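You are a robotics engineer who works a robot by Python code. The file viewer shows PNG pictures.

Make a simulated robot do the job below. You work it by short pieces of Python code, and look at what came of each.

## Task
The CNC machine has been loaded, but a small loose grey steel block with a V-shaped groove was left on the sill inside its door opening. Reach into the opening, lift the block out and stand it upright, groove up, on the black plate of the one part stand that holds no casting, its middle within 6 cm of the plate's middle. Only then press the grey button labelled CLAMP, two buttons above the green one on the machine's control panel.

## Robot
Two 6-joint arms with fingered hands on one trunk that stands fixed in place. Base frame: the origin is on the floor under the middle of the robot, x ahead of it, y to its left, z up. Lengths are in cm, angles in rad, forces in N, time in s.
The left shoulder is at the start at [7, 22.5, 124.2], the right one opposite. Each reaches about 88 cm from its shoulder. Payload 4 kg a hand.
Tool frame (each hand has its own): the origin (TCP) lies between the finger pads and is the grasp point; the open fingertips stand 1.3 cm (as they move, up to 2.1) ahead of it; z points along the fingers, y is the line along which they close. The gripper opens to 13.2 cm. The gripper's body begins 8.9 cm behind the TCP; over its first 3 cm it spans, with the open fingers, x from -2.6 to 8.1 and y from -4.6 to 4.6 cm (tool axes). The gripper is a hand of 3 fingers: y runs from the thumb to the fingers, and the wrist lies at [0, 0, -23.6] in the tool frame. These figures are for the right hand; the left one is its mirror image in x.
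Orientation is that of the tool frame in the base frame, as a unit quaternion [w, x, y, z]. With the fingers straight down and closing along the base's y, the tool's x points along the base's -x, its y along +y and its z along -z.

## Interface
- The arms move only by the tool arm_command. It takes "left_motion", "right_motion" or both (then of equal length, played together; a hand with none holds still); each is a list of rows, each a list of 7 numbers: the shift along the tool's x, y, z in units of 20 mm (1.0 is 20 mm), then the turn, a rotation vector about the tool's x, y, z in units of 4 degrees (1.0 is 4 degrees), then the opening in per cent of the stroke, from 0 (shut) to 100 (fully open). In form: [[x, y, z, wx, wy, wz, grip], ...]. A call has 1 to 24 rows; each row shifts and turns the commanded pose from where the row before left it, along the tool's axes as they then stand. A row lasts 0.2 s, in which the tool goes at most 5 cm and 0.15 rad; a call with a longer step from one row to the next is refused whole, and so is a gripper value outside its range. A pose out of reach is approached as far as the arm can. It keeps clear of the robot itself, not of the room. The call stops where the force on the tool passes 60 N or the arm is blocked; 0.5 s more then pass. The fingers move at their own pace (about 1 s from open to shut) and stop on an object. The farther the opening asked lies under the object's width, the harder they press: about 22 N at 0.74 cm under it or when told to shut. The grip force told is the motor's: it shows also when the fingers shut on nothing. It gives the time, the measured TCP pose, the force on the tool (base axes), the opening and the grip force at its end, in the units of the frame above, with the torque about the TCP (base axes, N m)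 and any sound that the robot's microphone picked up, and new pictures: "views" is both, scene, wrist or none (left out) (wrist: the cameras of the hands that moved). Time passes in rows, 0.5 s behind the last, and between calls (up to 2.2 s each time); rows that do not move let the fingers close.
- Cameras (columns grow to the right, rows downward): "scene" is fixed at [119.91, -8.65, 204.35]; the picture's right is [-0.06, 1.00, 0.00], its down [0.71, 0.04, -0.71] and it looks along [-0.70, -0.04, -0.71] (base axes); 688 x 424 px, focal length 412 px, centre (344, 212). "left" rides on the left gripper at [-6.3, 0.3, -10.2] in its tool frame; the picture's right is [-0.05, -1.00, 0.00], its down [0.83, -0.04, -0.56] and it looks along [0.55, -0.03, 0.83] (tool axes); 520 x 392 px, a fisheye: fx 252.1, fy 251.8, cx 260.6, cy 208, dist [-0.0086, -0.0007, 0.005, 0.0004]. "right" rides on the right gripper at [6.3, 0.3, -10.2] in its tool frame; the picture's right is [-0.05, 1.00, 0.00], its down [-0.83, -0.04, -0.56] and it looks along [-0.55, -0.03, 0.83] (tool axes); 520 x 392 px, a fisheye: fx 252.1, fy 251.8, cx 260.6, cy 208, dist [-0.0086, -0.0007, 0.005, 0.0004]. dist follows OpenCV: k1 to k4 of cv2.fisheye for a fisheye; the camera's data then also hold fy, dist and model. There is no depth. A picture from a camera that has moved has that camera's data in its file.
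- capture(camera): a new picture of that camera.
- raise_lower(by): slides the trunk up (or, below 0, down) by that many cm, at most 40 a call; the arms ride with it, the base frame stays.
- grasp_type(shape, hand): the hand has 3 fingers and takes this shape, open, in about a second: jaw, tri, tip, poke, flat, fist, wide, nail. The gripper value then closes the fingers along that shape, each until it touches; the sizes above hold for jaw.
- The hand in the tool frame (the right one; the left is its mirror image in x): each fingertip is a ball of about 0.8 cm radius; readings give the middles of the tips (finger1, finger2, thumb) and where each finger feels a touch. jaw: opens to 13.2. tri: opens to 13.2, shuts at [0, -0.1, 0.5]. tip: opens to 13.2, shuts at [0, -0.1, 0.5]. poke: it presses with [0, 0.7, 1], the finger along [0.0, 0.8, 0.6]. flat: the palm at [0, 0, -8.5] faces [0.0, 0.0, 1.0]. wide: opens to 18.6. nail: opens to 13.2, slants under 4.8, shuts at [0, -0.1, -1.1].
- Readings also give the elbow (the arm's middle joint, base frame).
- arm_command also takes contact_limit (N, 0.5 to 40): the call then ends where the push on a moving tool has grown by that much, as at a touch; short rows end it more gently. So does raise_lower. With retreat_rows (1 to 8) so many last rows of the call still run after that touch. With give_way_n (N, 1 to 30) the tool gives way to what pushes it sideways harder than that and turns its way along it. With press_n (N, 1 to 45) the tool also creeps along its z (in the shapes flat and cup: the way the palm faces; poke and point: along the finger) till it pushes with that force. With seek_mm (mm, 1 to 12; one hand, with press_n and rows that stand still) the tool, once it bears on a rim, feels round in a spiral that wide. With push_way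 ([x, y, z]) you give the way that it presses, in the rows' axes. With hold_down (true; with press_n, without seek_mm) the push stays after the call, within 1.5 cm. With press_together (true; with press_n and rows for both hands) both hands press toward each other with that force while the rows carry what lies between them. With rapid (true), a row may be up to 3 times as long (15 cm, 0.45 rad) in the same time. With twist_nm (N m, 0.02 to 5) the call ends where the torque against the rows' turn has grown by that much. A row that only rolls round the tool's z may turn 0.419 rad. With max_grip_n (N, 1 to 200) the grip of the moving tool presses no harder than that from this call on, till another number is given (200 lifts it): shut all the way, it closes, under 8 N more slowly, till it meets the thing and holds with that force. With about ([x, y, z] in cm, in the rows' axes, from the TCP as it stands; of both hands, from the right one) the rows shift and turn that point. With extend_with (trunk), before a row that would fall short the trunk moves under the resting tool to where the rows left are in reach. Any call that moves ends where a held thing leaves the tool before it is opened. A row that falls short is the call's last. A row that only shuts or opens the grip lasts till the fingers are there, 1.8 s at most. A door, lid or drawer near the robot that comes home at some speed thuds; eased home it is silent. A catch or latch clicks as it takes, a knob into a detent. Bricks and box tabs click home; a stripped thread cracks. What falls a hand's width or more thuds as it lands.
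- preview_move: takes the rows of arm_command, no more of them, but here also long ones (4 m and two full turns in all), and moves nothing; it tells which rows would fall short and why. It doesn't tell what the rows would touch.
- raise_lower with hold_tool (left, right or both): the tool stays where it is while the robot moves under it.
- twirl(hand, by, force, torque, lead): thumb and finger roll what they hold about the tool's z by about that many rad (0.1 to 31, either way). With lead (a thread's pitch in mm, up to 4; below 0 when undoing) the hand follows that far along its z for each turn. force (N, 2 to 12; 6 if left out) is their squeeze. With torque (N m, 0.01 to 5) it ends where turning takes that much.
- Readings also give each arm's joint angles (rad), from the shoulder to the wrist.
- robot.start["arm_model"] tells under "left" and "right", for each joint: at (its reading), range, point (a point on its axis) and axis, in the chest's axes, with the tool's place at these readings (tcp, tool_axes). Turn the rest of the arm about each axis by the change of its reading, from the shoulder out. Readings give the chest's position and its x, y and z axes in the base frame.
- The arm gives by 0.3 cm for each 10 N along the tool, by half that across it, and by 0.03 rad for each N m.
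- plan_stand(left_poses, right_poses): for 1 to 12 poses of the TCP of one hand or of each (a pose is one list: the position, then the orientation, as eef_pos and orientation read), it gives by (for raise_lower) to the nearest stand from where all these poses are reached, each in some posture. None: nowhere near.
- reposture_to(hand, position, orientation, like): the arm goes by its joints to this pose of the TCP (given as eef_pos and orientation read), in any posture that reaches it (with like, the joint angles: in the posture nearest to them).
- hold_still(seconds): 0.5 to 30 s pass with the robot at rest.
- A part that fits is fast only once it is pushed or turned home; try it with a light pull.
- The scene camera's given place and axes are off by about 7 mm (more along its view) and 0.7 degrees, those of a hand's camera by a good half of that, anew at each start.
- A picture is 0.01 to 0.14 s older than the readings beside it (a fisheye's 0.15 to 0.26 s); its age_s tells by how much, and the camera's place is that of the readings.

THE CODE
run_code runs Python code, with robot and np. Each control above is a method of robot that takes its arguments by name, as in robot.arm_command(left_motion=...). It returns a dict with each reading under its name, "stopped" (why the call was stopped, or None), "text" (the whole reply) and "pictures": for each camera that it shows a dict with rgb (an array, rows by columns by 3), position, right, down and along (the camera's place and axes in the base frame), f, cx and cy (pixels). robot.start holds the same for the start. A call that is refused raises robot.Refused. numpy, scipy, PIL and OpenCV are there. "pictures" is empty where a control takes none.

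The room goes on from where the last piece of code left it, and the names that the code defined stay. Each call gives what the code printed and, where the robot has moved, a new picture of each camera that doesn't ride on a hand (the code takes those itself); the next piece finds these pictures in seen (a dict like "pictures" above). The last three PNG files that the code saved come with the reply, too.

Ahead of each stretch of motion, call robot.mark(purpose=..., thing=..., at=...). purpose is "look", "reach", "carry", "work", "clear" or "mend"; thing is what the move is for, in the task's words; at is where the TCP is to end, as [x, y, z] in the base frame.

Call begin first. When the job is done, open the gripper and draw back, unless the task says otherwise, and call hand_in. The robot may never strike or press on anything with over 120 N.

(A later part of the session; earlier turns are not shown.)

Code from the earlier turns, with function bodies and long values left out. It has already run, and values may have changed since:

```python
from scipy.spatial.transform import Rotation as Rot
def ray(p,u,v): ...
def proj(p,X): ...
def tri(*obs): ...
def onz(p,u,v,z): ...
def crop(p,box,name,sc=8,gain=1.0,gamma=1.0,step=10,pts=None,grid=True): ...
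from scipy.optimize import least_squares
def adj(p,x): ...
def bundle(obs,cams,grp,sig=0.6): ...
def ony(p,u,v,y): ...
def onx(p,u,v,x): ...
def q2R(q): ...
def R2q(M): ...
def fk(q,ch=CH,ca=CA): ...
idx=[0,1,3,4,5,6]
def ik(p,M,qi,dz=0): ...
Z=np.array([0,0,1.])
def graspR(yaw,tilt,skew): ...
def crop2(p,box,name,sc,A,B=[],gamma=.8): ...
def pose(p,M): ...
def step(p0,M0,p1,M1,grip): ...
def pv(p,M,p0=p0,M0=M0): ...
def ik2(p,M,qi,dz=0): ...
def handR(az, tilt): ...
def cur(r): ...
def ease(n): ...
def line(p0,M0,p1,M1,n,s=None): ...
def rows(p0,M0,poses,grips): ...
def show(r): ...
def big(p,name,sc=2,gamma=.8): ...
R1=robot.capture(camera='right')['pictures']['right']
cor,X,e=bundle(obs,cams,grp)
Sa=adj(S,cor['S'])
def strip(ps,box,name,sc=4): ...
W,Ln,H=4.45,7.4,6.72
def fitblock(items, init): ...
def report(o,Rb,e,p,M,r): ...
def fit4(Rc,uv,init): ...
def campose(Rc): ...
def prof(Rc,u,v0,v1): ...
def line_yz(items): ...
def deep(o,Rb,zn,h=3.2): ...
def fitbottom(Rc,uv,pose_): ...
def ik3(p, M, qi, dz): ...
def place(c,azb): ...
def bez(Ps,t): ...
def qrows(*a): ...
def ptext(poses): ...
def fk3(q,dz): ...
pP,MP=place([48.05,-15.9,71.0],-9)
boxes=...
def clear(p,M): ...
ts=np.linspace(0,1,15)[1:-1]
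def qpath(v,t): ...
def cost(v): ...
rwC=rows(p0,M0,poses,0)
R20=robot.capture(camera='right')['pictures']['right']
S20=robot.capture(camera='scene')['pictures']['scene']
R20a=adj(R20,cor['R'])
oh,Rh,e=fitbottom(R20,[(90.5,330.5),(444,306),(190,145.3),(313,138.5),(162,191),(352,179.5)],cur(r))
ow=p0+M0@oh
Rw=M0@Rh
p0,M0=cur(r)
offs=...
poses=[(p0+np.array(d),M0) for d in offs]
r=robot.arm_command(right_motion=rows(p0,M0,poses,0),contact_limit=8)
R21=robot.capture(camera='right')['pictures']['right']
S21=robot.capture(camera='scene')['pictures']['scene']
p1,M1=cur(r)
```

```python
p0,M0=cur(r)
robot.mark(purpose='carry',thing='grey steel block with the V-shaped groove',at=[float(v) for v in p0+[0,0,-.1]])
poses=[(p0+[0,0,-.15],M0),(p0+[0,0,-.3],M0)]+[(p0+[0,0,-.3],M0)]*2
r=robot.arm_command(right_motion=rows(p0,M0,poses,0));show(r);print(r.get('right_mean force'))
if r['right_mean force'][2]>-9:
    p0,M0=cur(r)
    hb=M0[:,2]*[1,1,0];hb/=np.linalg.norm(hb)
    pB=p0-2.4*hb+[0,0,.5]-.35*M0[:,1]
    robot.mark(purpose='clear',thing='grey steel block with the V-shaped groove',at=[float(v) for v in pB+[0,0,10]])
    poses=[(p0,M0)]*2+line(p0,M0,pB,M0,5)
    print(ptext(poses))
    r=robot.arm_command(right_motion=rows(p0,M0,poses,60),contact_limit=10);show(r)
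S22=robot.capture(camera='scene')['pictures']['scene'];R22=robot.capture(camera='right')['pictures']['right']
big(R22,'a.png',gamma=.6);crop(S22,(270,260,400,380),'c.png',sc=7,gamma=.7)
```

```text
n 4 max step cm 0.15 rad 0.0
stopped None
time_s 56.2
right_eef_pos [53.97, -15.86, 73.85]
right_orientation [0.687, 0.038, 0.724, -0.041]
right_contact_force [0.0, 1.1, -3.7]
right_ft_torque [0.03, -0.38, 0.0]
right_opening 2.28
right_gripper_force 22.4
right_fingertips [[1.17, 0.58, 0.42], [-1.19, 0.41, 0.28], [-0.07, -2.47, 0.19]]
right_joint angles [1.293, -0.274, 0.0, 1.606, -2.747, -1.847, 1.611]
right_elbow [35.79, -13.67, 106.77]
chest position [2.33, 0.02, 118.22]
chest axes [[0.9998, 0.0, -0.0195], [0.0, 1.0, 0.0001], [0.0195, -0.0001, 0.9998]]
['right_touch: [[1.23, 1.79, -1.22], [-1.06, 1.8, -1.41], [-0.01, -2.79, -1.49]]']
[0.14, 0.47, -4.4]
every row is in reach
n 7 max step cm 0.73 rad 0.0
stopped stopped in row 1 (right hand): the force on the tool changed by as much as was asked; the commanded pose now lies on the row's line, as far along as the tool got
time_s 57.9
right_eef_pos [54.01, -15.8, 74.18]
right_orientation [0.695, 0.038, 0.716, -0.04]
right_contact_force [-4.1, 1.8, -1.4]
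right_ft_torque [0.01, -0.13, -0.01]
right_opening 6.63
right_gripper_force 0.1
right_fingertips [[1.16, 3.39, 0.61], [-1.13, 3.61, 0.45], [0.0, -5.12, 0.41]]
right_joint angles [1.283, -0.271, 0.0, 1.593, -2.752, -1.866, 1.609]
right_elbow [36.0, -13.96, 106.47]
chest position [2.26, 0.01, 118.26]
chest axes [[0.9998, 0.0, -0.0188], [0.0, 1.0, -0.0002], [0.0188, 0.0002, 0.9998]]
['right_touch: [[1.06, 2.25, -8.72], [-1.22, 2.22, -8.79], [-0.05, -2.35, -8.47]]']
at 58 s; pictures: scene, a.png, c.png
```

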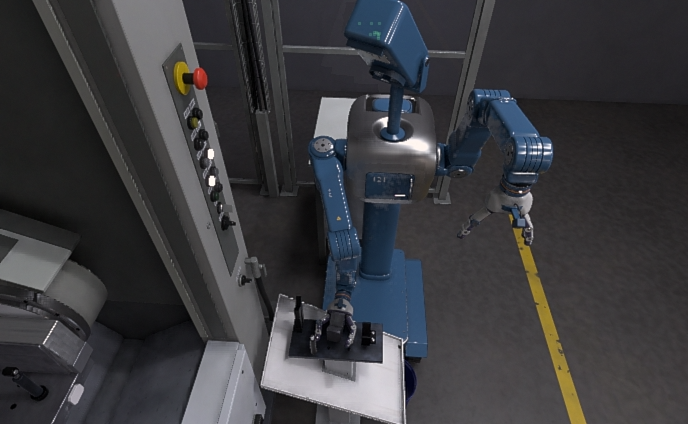

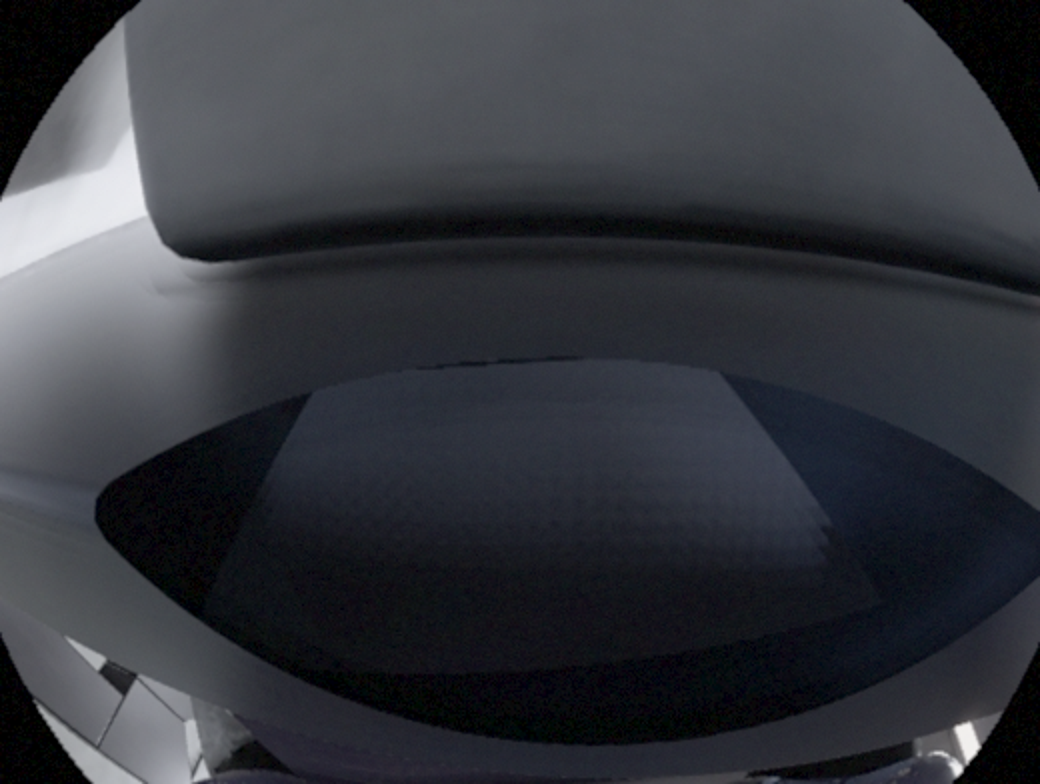

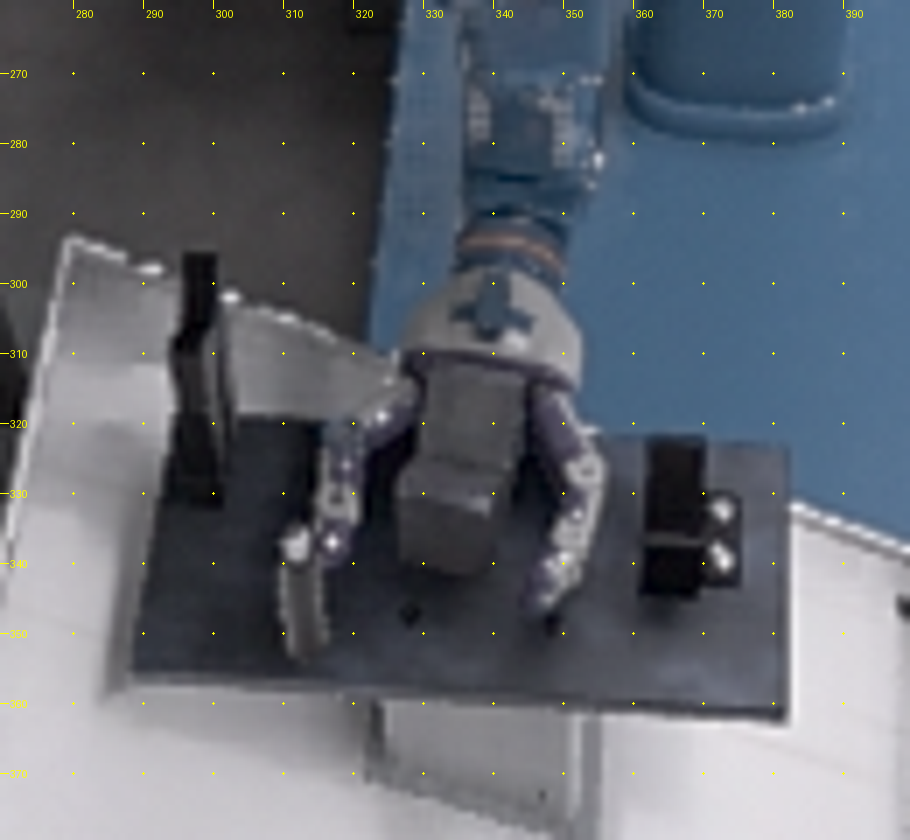

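```python
p0,M0=cur(r)
pB=p0-2.5*hb+[0,0,.3]-.3*M0[:,1]
robot.mark(purpose='clear',thing='grey steel block with the V-shaped groove',at=[float(v) for v in pB+[0,0,10]])
poses=line(p0,M0,pB,M0,5)
r=robot.arm_command(right_motion=rows(p0,M0,poses,61));show(r)
S23=robot.capture(camera='scene')['pictures']['scene'];R23=robot.capture(camera='right')['pictures']['right']
big(R23,'a.png',gamma=.6);crop(S23,(270,260,400,380),'c.png',sc=7,gamma=.7)
p1,M1=cur(r);print('cam front',[(p1+M1@np.array(k)).round(2) for k in ([7.2,-1,-9.6],[7.2,1.5,-9.6],[8.1,1.5,-8.9])])
```

```text
n 5 max step cm 0.75 rad 0.0
stopped None
time_s 60.3
right_eef_pos [51.63, -15.88, 74.32]
right_orientation [0.693, 0.038, 0.719, -0.04]
right_contact_force [-0.5, 0.8, -0.2]
right_ft_torque [0.0, 0.02, -0.03]
right_opening 8.22
right_gripper_force 0.2
right_fingertips [[1.15, 4.88, 0.49], [-1.19, 4.82, 0.49], [0.02, -4.99, 0.42]]
right_joint angles [1.274, -0.288, 0.0, 1.658, -2.728, -1.929, 1.637]
right_elbow [35.81, -13.13, 106.29]
chest position [2.29, -0.0, 118.25]
chest axes [[0.9998, 0.0, -0.0191], [0.0, 1.0, 0.0], [0.0191, 0.0, 0.9998]]
[]
cam front [array([ 41.72, -15.82,  67.48]), array([ 41.99, -13.34,  67.47]), array([ 42.66, -13.42,  66.54])]
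at 60 s; pictures: scene, a.png, c.png
```

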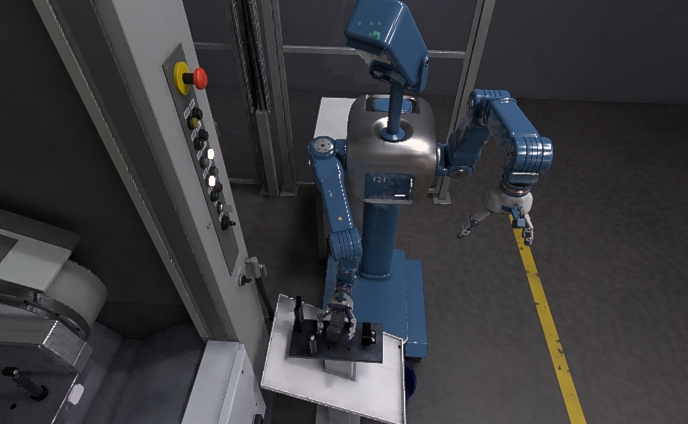

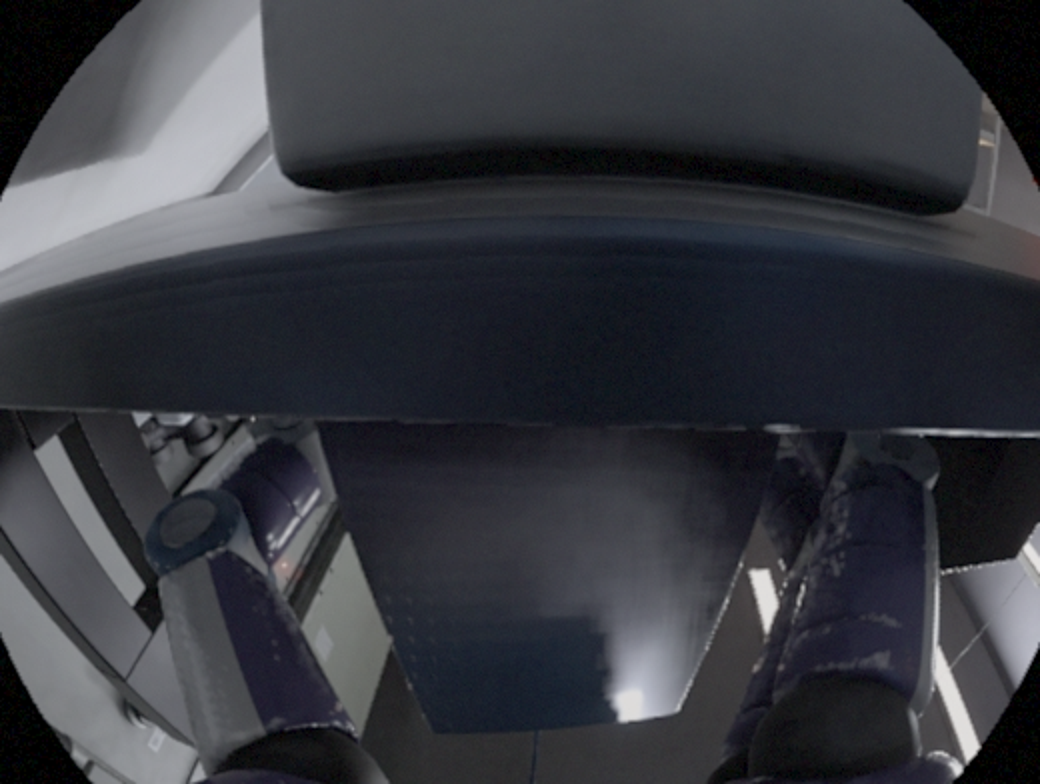

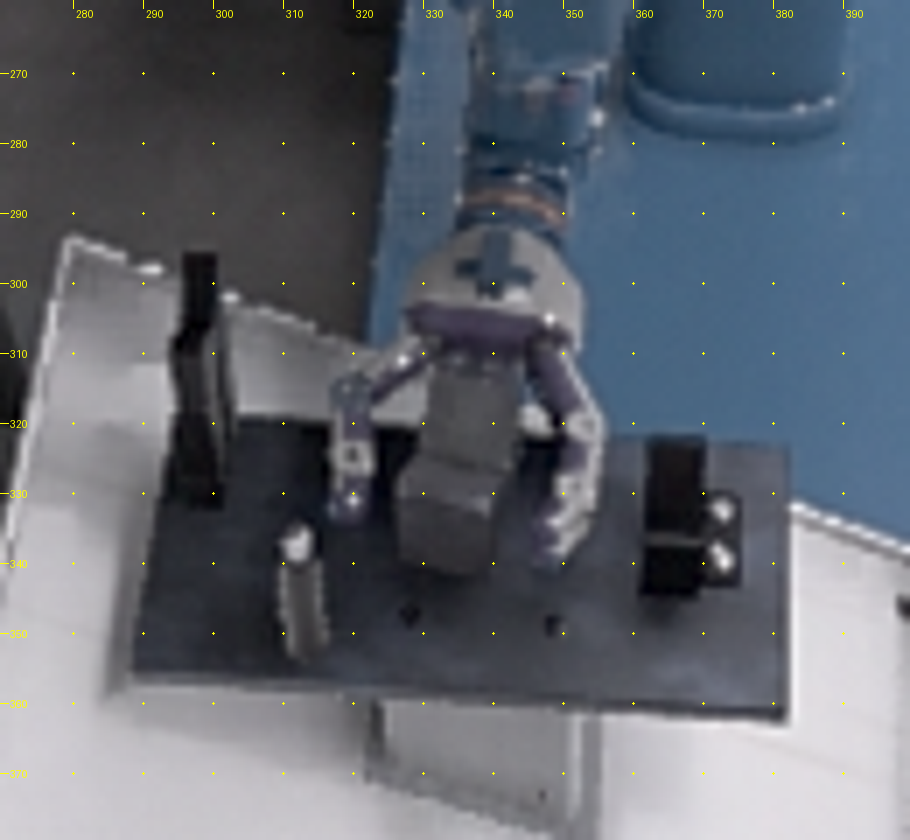

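```python
robot.mark(purpose='clear',thing='grey steel block with the V-shaped groove',at=[float(v) for v in p1+[0,0,11]])
r=robot.raise_lower(by=11);show(r)
S24=robot.capture(camera='scene')['pictures']['scene'];R24=robot.capture(camera='right')['pictures']['right']
L24=robot.capture(camera='left')['pictures']['left']
big(R24,'a.png',gamma=.6);crop(S24,(300,290,380,365),'c.png',sc=12,gamma=.6);big(L24,'b.png',gamma=.6)
```

```text
stopped None
time_s 62.2
right_eef_pos [51.53, -15.85, 85.32]
right_orientation [0.693, 0.037, 0.719, -0.04]
right_contact_force [-0.9, 0.1, -0.1]
right_ft_torque [0.0, 0.01, -0.02]
right_opening 8.22
right_gripper_force 0.1
right_fingertips [[1.15, 4.88, 0.49], [-1.19, 4.82, 0.49], [0.02, -4.99, 0.42]]
right_joint angles [1.278, -0.29, 0.0, 1.669, -2.724, -1.936, 1.642]
right_elbow [35.78, -13.54, 117.31]
chest position [2.5, 0.12, 128.96]
chest axes [[0.9998, 0.0, -0.0193], [0.0, 1.0, 0.0], [0.0193, 0.0, 0.9998]]
[]
at 62 s; pictures: scene, a.png, c.png, b.png
```

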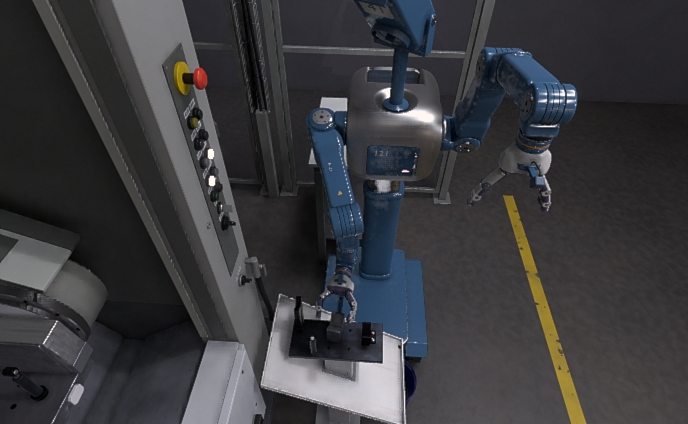

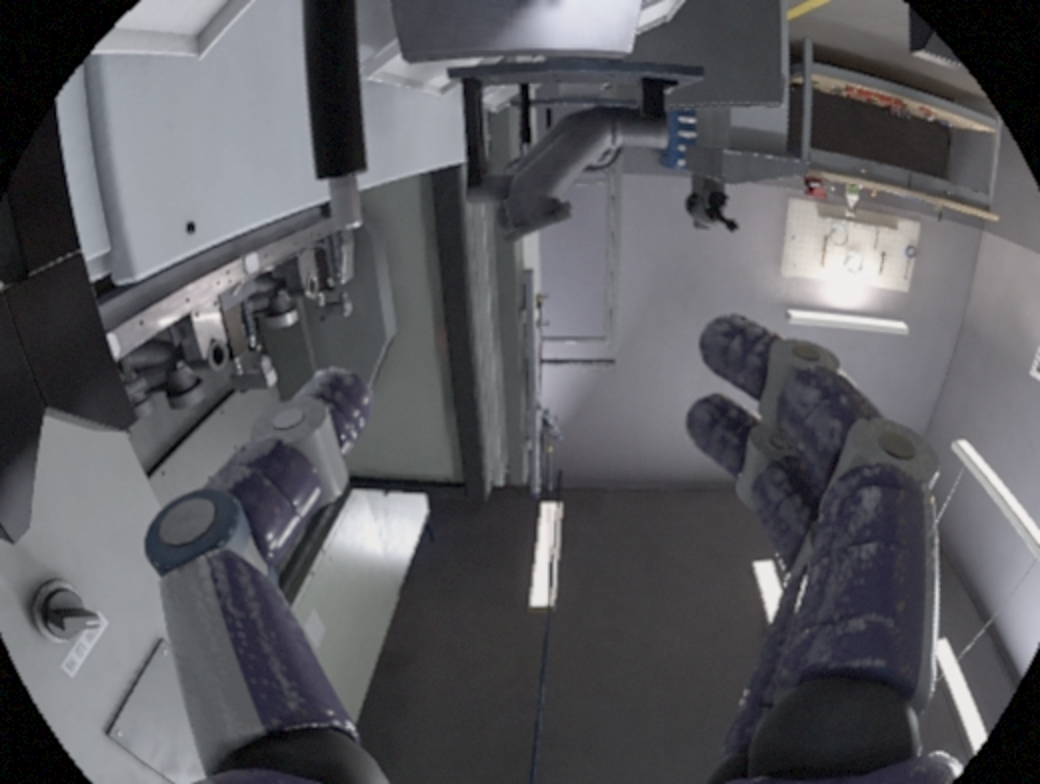

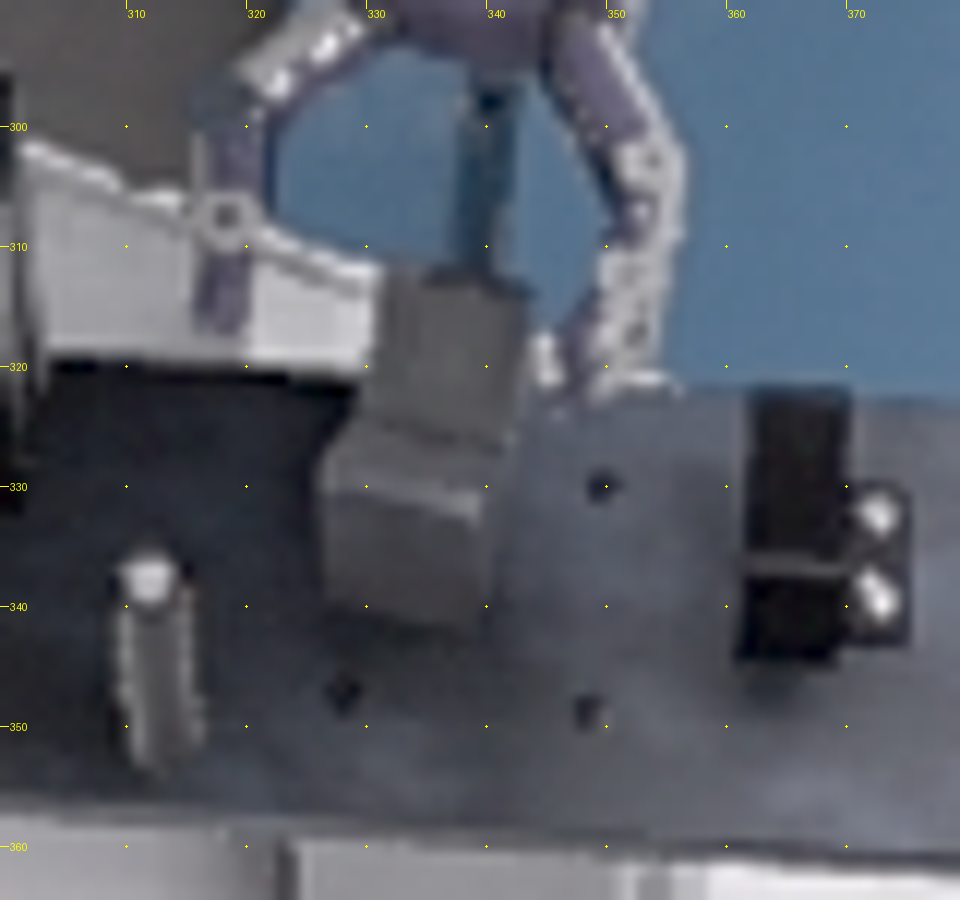

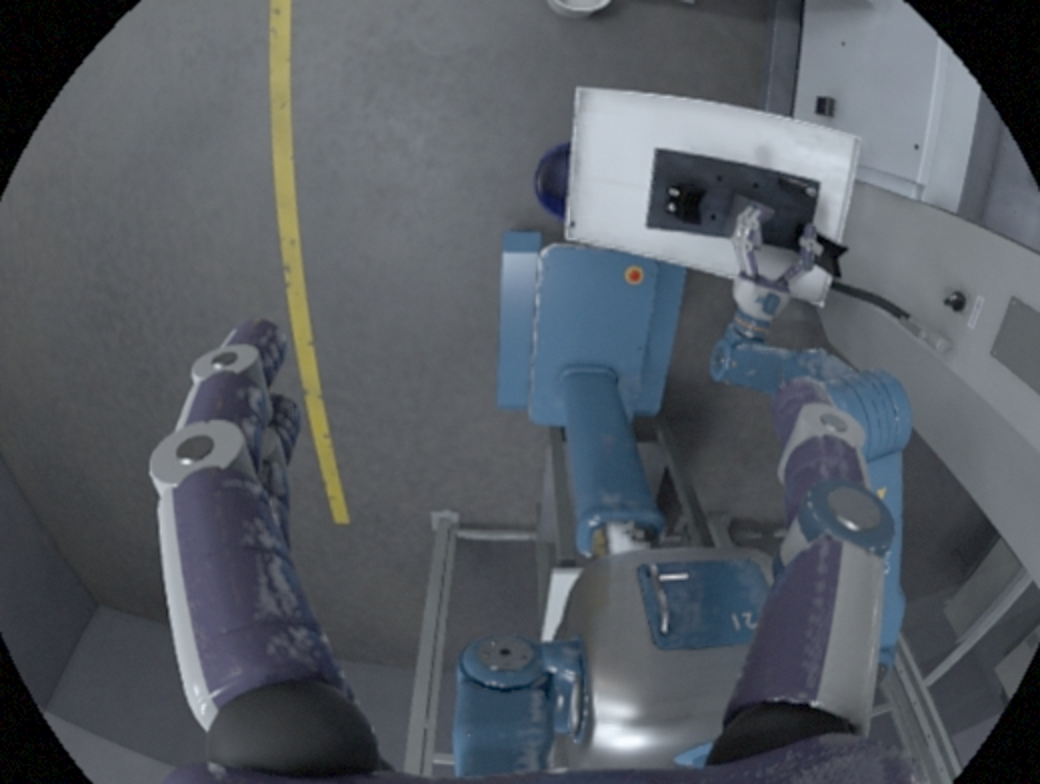

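```python
tops=np.array([onz(Sa,u,v,77.45) for u,v in [(331,311.3),(343.5,313.3),(326,329),(339.3,331.3)]]);print(tops,tops.mean(0))
pc=np.array([onz(Sa,u,v,70.75) for u,v in [(382.3,323),(288.3,355.3)]]).mean(0);print('plate middle',pc,'offset',np.linalg.norm((tops.mean(0)-pc)[:2]))
print('far base',onz(Sa,326.5,339.5,70.75),onz(Sa,339,342.3,70.75))
for n_,uv in dict(green=(216,195.5),lit=(211.5,180.5),grey=(206.5,161.5),blk=(201,143),yel=(194,122),lit2=(210.5,153.5)).items(): print(n_,ony(Sa,*uv,-43.0))
robot.mark(purpose='reach',thing='grey button labelled CLAMP',at=[50.7,-42,147])
r=robot.grasp_type(shape='poke',hand='right');show(r)
R25=robot.capture(camera='right')['pictures']['right'];S25=robot.capture(camera='scene')['pictures']['scene']
big(R25,'a.png',gamma=.6);crop(S25,(300,265,380,345),'c.png',sc=12,gamma=.6)
```

```text
[[ 44.95 -17.27  77.45]
 [ 45.43 -12.89  77.45]
 [ 51.76 -18.35  77.45]
 [ 52.29 -13.84  77.45]] [ 48.6075 -15.5875  77.45  ]
plate middle [ 51.56  -14.805  70.75 ] offset 3.0544332534858323
far base [ 52.12 -18.31  70.75] [ 52.85 -13.91  70.75]
green [ 51.18 -43.   136.9 ]
lit [ 51.2  -43.   141.62]
grey [ 50.91 -43.   146.9 ]
blk [ 50.92 -43.   151.86]
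yel [ 51.25 -43.   157.25]
lit2 [ 47.96 -43.   146.82]
stopped None
time_s 63.8
right_eef_pos [51.58, -15.97, 85.48]
right_orientation [0.693, 0.038, 0.719, -0.04]
right_contact_force [0.6, 0.1, -0.8]
right_ft_torque [0.03, -0.02, 0.0]
right_opening 0.0
right_gripper_force 0.0
right_fingertips [[1.17, 1.32, -1.78], [-1.18, 1.5, -1.91], [-0.03, 2.6, -1.39]]
right_joint angles [1.279, -0.29, 0.0, 1.67, -2.724, -1.936, 1.642]
right_elbow [35.78, -13.54, 117.31]
chest position [2.47, 0.12, 128.96]
chest axes [[0.9998, 0.0, -0.0191], [0.0, 1.0, 0.0], [0.0191, 0.0, 0.9998]]
[]
at 64 s; pictures: scene, a.png, c.png
```

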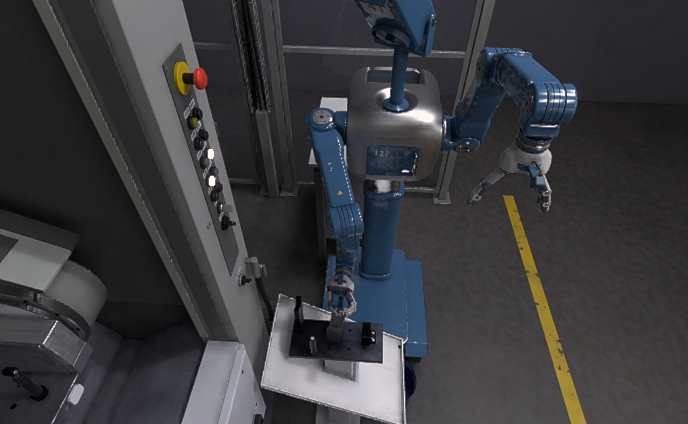

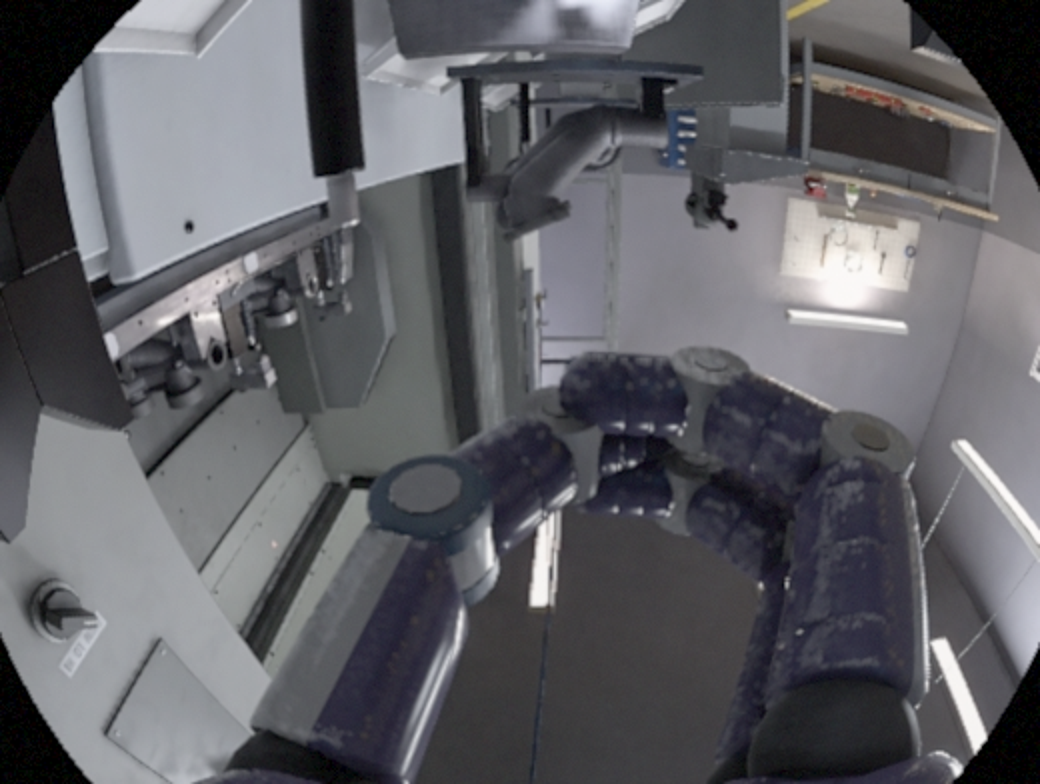

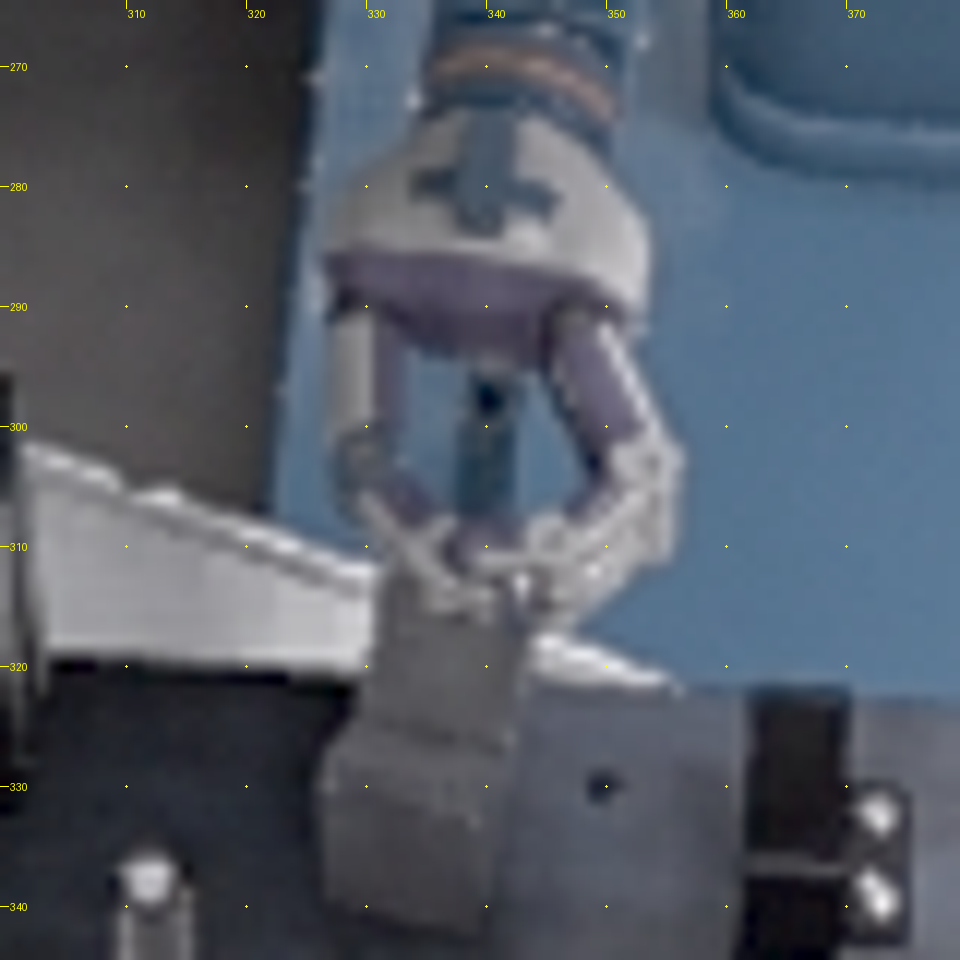

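```python
r=robot.hold_still(seconds=1);print('\n'.join(l for l in r['text'].split('\n') if not l.startswith('left')))
R25=robot.capture(camera='right')['pictures']['right'];S25=robot.capture(camera='scene')['pictures']['scene']
crop(R25,(110,140,490,392),'a.png',sc=3,gamma=.5);crop(S25,(310,265,370,325),'c.png',sc=14,gamma=.6)
```

```text
time_s: 64.8
right_eef_pos: [51.59, -15.97, 85.48]
right_orientation: [0.693, 0.038, 0.719, -0.04]
right_contact_force: [0.0, -0.3, 0.0]
right_mean force: [-0.01, -0.02, 0.06]
right_ft_torque: [0.0, -0.01, 0.01]
right_opening: 0.0
right_gripper_force: 0.0
right_shape: poke
right_fingertips: [[1.21, 1.61, -2.14], [-1.24, 1.62, -2.07], [-0.1, 2.81, -1.69]]
right_joint angles: [1.279, -0.29, 0.0, 1.67, -2.724, -1.936, 1.642]
right_elbow: [35.78, -13.54, 117.31]
trunk travel left (down, up): [-82.5, 1.5]
chest position: [2.48, 0.12, 128.96]
chest axes: [[0.9998, 0.0, -0.0191], [0.0, 1.0, 0.0], [0.0191, 0.0, 0.9998]]
at 65 s; pictures: scene, a.png, c.png
```

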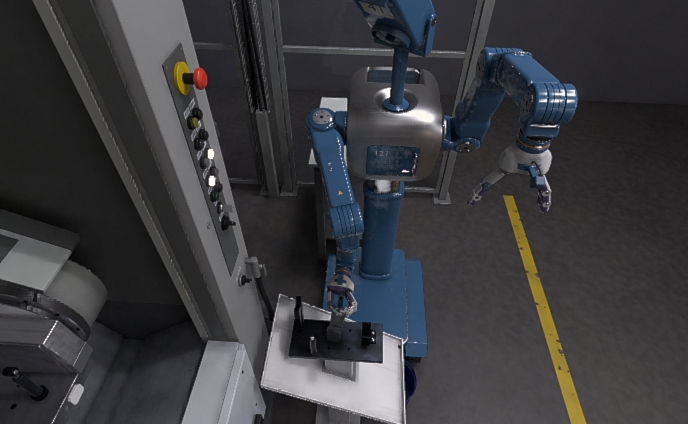

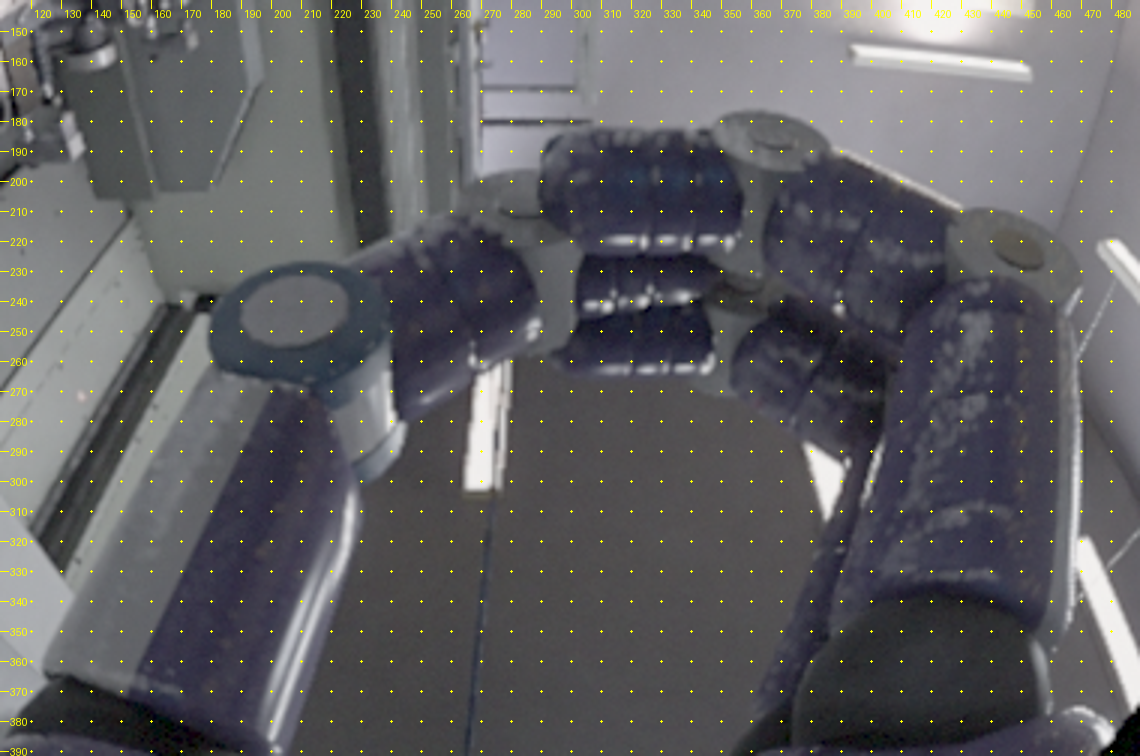

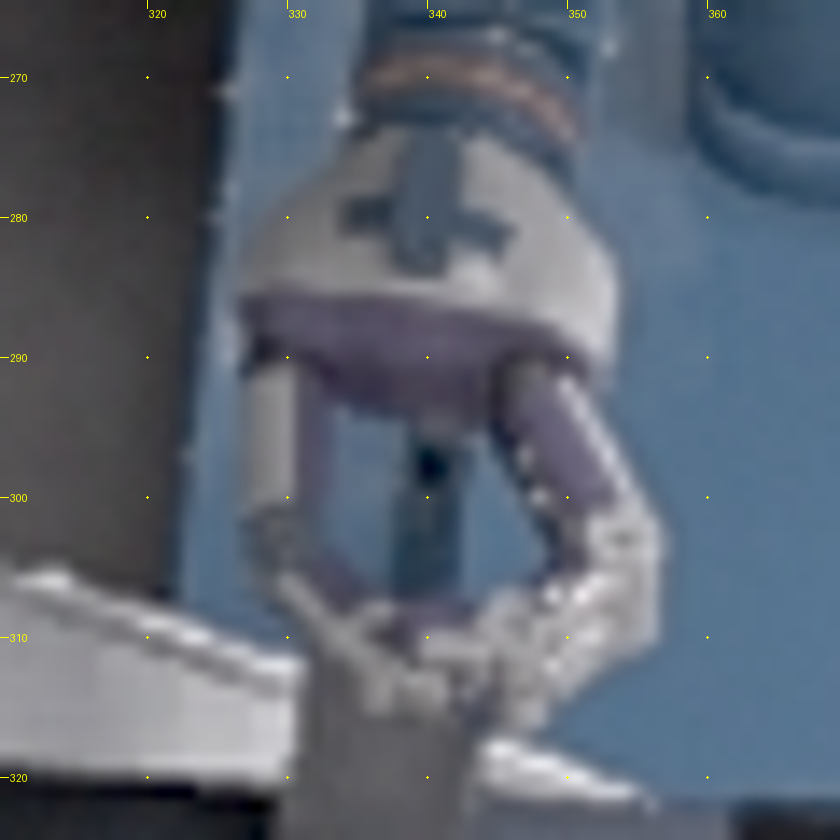

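```python
def pokeR(az,pitch):
    a,b=np.radians([az,pitch]);z=np.array([np.cos(a)*np.cos(b),np.sin(a)*np.cos(b),np.sin(b)])
    y=-(Z-z*z[2]);y/=np.linalg.norm(y);return np.stack([np.cross(y,z),y,z],1)
p0,M0=cur(r);qn=np.array(r['right_joint angles'])
DZ=23.8
qs=ik3(p0,M0,qn,DZ)[0];print(qn,qs.round(3))
boxes+= [((44.5,-18.6,70),(52.9,-12.7,77.6)),((44,-45,120),(54,-39.5,135)),((44,-45,135),(54,-42.5,160)),((45,-45,160),(54,-38,172))]
sph=[([0,0,-1],2.6),([0,5,-5],2.2),([0,-3,-5],1.5),([6.9,.3,-10.8],1.7),([-5,0,-11.5],1.5),([0,0,-11.5],4.8),([0,0,-17],4.5),([0,0,-23.6],6.2)]
pV=np.array([51.5,-35.5,144.5]);MV=pokeR(-85,35)
qV,e,_=ik3(pV,MV,[2.4,-.1,0,1.7,-2,-1.6,-1],DZ);print(qV.round(2),e)
def qp(v,t):
    c=[qs.copy() for i in range(2)]
    for i in range(2): c[i][idx]=v[6*i:6*i+6]
    return bez([qs]+c+[qV],t)
def cost2(v):
    rs=[];pp=[p0];Ms=[M0]
    for t in ts:
        q=qp(v,t);p,M=fk3(q,DZ);pp.append(p);Ms.append(M)
        lim=-.33+.15*np.clip((q[0]-1.4)/.5,0,1)
        rs+=[200*max(0,lim-q[1]),200*max(0,-2.78-q[4]),200*max(0,-1.94-q[5])]
        rs+=list(3*np.maximum(0,(2+4*np.sin(np.pi*t))-clear(p,M)))
    pp=np.array(pp+[pV]);Ms.append(MV)
    dr=np.array([Rot.from_matrix(b@a.T).as_rotvec() for a,b in zip(Ms[:-1],Ms[1:])])
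    rs+=list((.7*np.diff(pp,axis=0)).ravel())+list((3*np.diff(pp,2,axis=0)).ravel())+list((20*dr).ravel())
    return np.array(rs)
ov=least_squares(cost2,np.concatenate([(qs+(qV-qs)*k)[idx] for k in (1/3,2/3)]),max_nfev=25).x
def trap(n,k):
    v=np.minimum(1,np.minimum((np.arange(n)+.5)/k,(n-np.arange(n)-.5)/k));return np.cumsum(v)/v.sum()
poses=[fk3(qp(ov,t),DZ) for t in trap(24,5)]
for t in trap(24,5)[1::2]:
    q=qp(ov,t);p,M=fk3(q,DZ);print(p.round(1),q.round(2),M[:,2].round(2),'clr',clear(p,M).min().round(1),clear(p,M).argmin())
rwV=rows(p0,M0,poses,100);print(ptext(poses))
tipc=np.array([0,.06,.5])
for pit in (10,15,20,25):
    M=pokeR(-88,pit);ends=[(np.array([51,-43+.8+d,146.9])-M@tipc,M) for d in (2.5,0,-.8)]
    print(pit,ptext(poses[3::4]+ends),ik3(*ends[0],qV,DZ)[0].round(2))
```

```text
[ 1.279 -0.29   0.     1.67  -2.724 -1.936  1.642] [ 1.286 -0.287  0.     1.665 -2.729 -1.922  1.639]
[ 2.61 -0.27  0.    1.93 -1.77 -1.9  -0.7 ] 1.8628146170725827e-14
[ 52.3 -16.7  86.7] [ 1.32 -0.29  0.    1.69 -2.7  -1.92  1.61] [ 0.99 -0.13 -0.03] clr 2.3 3
[ 54.1 -18.8  90.5] [ 1.43 -0.29  0.    1.77 -2.63 -1.91  1.52] [ 0.98 -0.19  0.01] clr 4.3 3
[ 56.6 -22.2  96.6] [ 1.59 -0.27  0.    1.86 -2.55 -1.9   1.35] [ 0.96 -0.28  0.09] clr 4.2 3
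[ 58.8 -25.4 103. ] [ 1.73 -0.23  0.    1.92 -2.5  -1.91  1.13] [ 0.91 -0.36  0.19] clr 6.9 3
[ 60.4 -28.3 109.4] [ 1.86 -0.19  0.    1.94 -2.45 -1.92  0.88] [ 0.85 -0.44  0.29] clr 10.2 3
[ 61.5 -30.9 115.8] [ 1.98 -0.15  0.    1.94 -2.41 -1.93  0.62] [ 0.77 -0.5   0.39] clr 9.6 0
[ 61.7 -33.1 122.3] [ 2.1  -0.12  0.    1.93 -2.35 -1.94  0.34] [ 0.67 -0.57  0.48] clr 7.1 3
[ 61.  -34.8 128.8] [ 2.22 -0.11  0.    1.92 -2.27 -1.94  0.06] [ 0.54 -0.63  0.56] clr 4.7 3
[ 59.1 -35.9 135.1] [ 2.35 -0.13  0.    1.91 -2.14 -1.94 -0.23] [ 0.39 -0.7   0.6 ] clr 3.8 0
[ 55.7 -36.1 140.6] [ 2.48 -0.19  0.    1.91 -1.97 -1.92 -0.49] [ 0.22 -0.76  0.6 ] clr 2.6 1
[ 52.7 -35.7 143.6] [ 2.58 -0.24  0.    1.93 -1.83 -1.91 -0.65] [ 0.11 -0.8   0.58] clr 3.0 1
[ 51.5 -35.5 144.5] [ 2.61 -0.27  0.    1.93 -1.77 -1.9  -0.7 ] [ 0.07 -0.82  0.57] clr 3.6 1
n 24 max step cm 3.87 rad 0.146
every row is in reach
10 every row is in reach [ 2.83 -0.24  0.    1.82 -1.5  -1.58 -0.99]
15 every row is in reach [ 2.8  -0.23  0.    1.85 -1.58 -1.64 -0.93]
20 every row is in reach [ 2.76 -0.22  0.    1.88 -1.66 -1.7  -0.88]
25 every row is in reach [ 2.72 -0.19  0.    1.89 -1.74 -1.78 -0.84]
at 65 s; pictures: scene
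```

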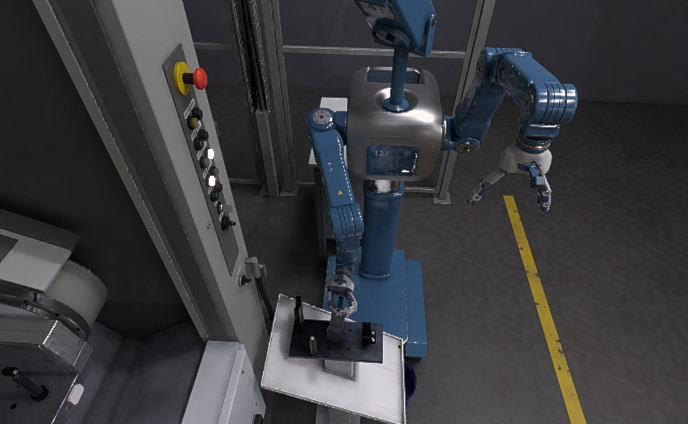

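```python
robot.mark(purpose='reach',thing='grey button labelled CLAMP',at=[51.0,-41.5,146.7])
r=robot.arm_command(right_motion=rwV);show(r)
R26=robot.capture(camera='right')['pictures']['right'];S26=robot.capture(camera='scene')['pictures']['scene']
big(R26,'a.png',gamma=.7);crop(S26,(180,110,330,240),'c.png',sc=7,gamma=.7)
```

```text
stopped None
time_s 70.0
right_eef_pos [51.43, -35.28, 144.61]
right_orientation [-0.036, 0.019, -0.459, 0.887]
right_contact_force [-0.1, -0.4, 0.3]
right_ft_torque [-0.01, -0.02, -0.02]
right_opening 0.0
right_gripper_force 0.1
right_fingertips [[1.21, 1.61, -2.14], [-1.2, 1.63, -2.07], [-0.01, 2.74, -1.69]]
right_joint angles [2.623, -0.276, 0.0, 1.948, -1.763, -1.904, -0.696]
right_elbow [25.14, -13.87, 154.45]
chest position [2.47, 0.15, 128.96]
chest axes [[0.9998, 0.0, -0.019], [0.0, 1.0, -0.0002], [0.019, 0.0002, 0.9998]]
[]
at 70 s; pictures: scene, a.png, c.png
```

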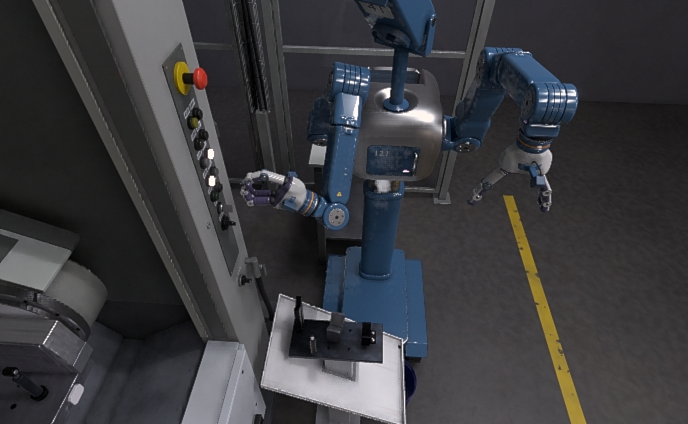

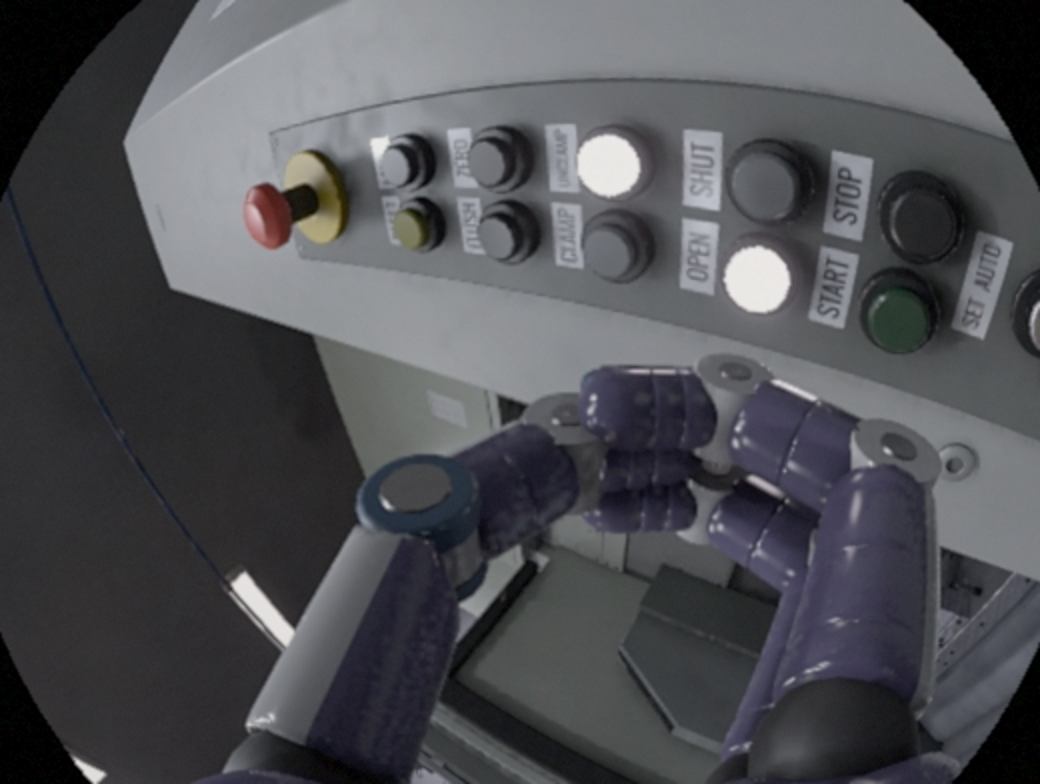

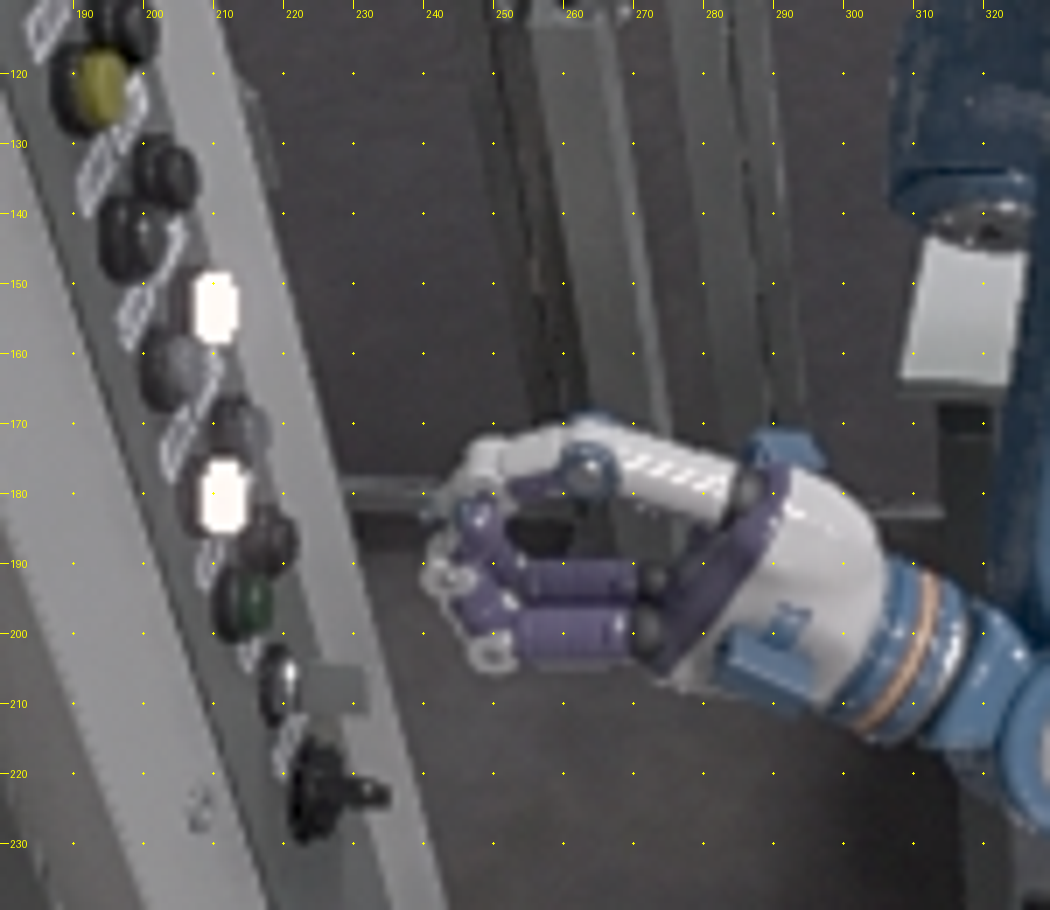

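```python
crop(R26,(230,50,490,190),'a.png',sc=5,gamma=.8)
crop(S26,(192,140,228,205),'b.png',sc=16,gamma=.6,step=5)
```

```text
at 70 s; pictures: a.png, b.png
```

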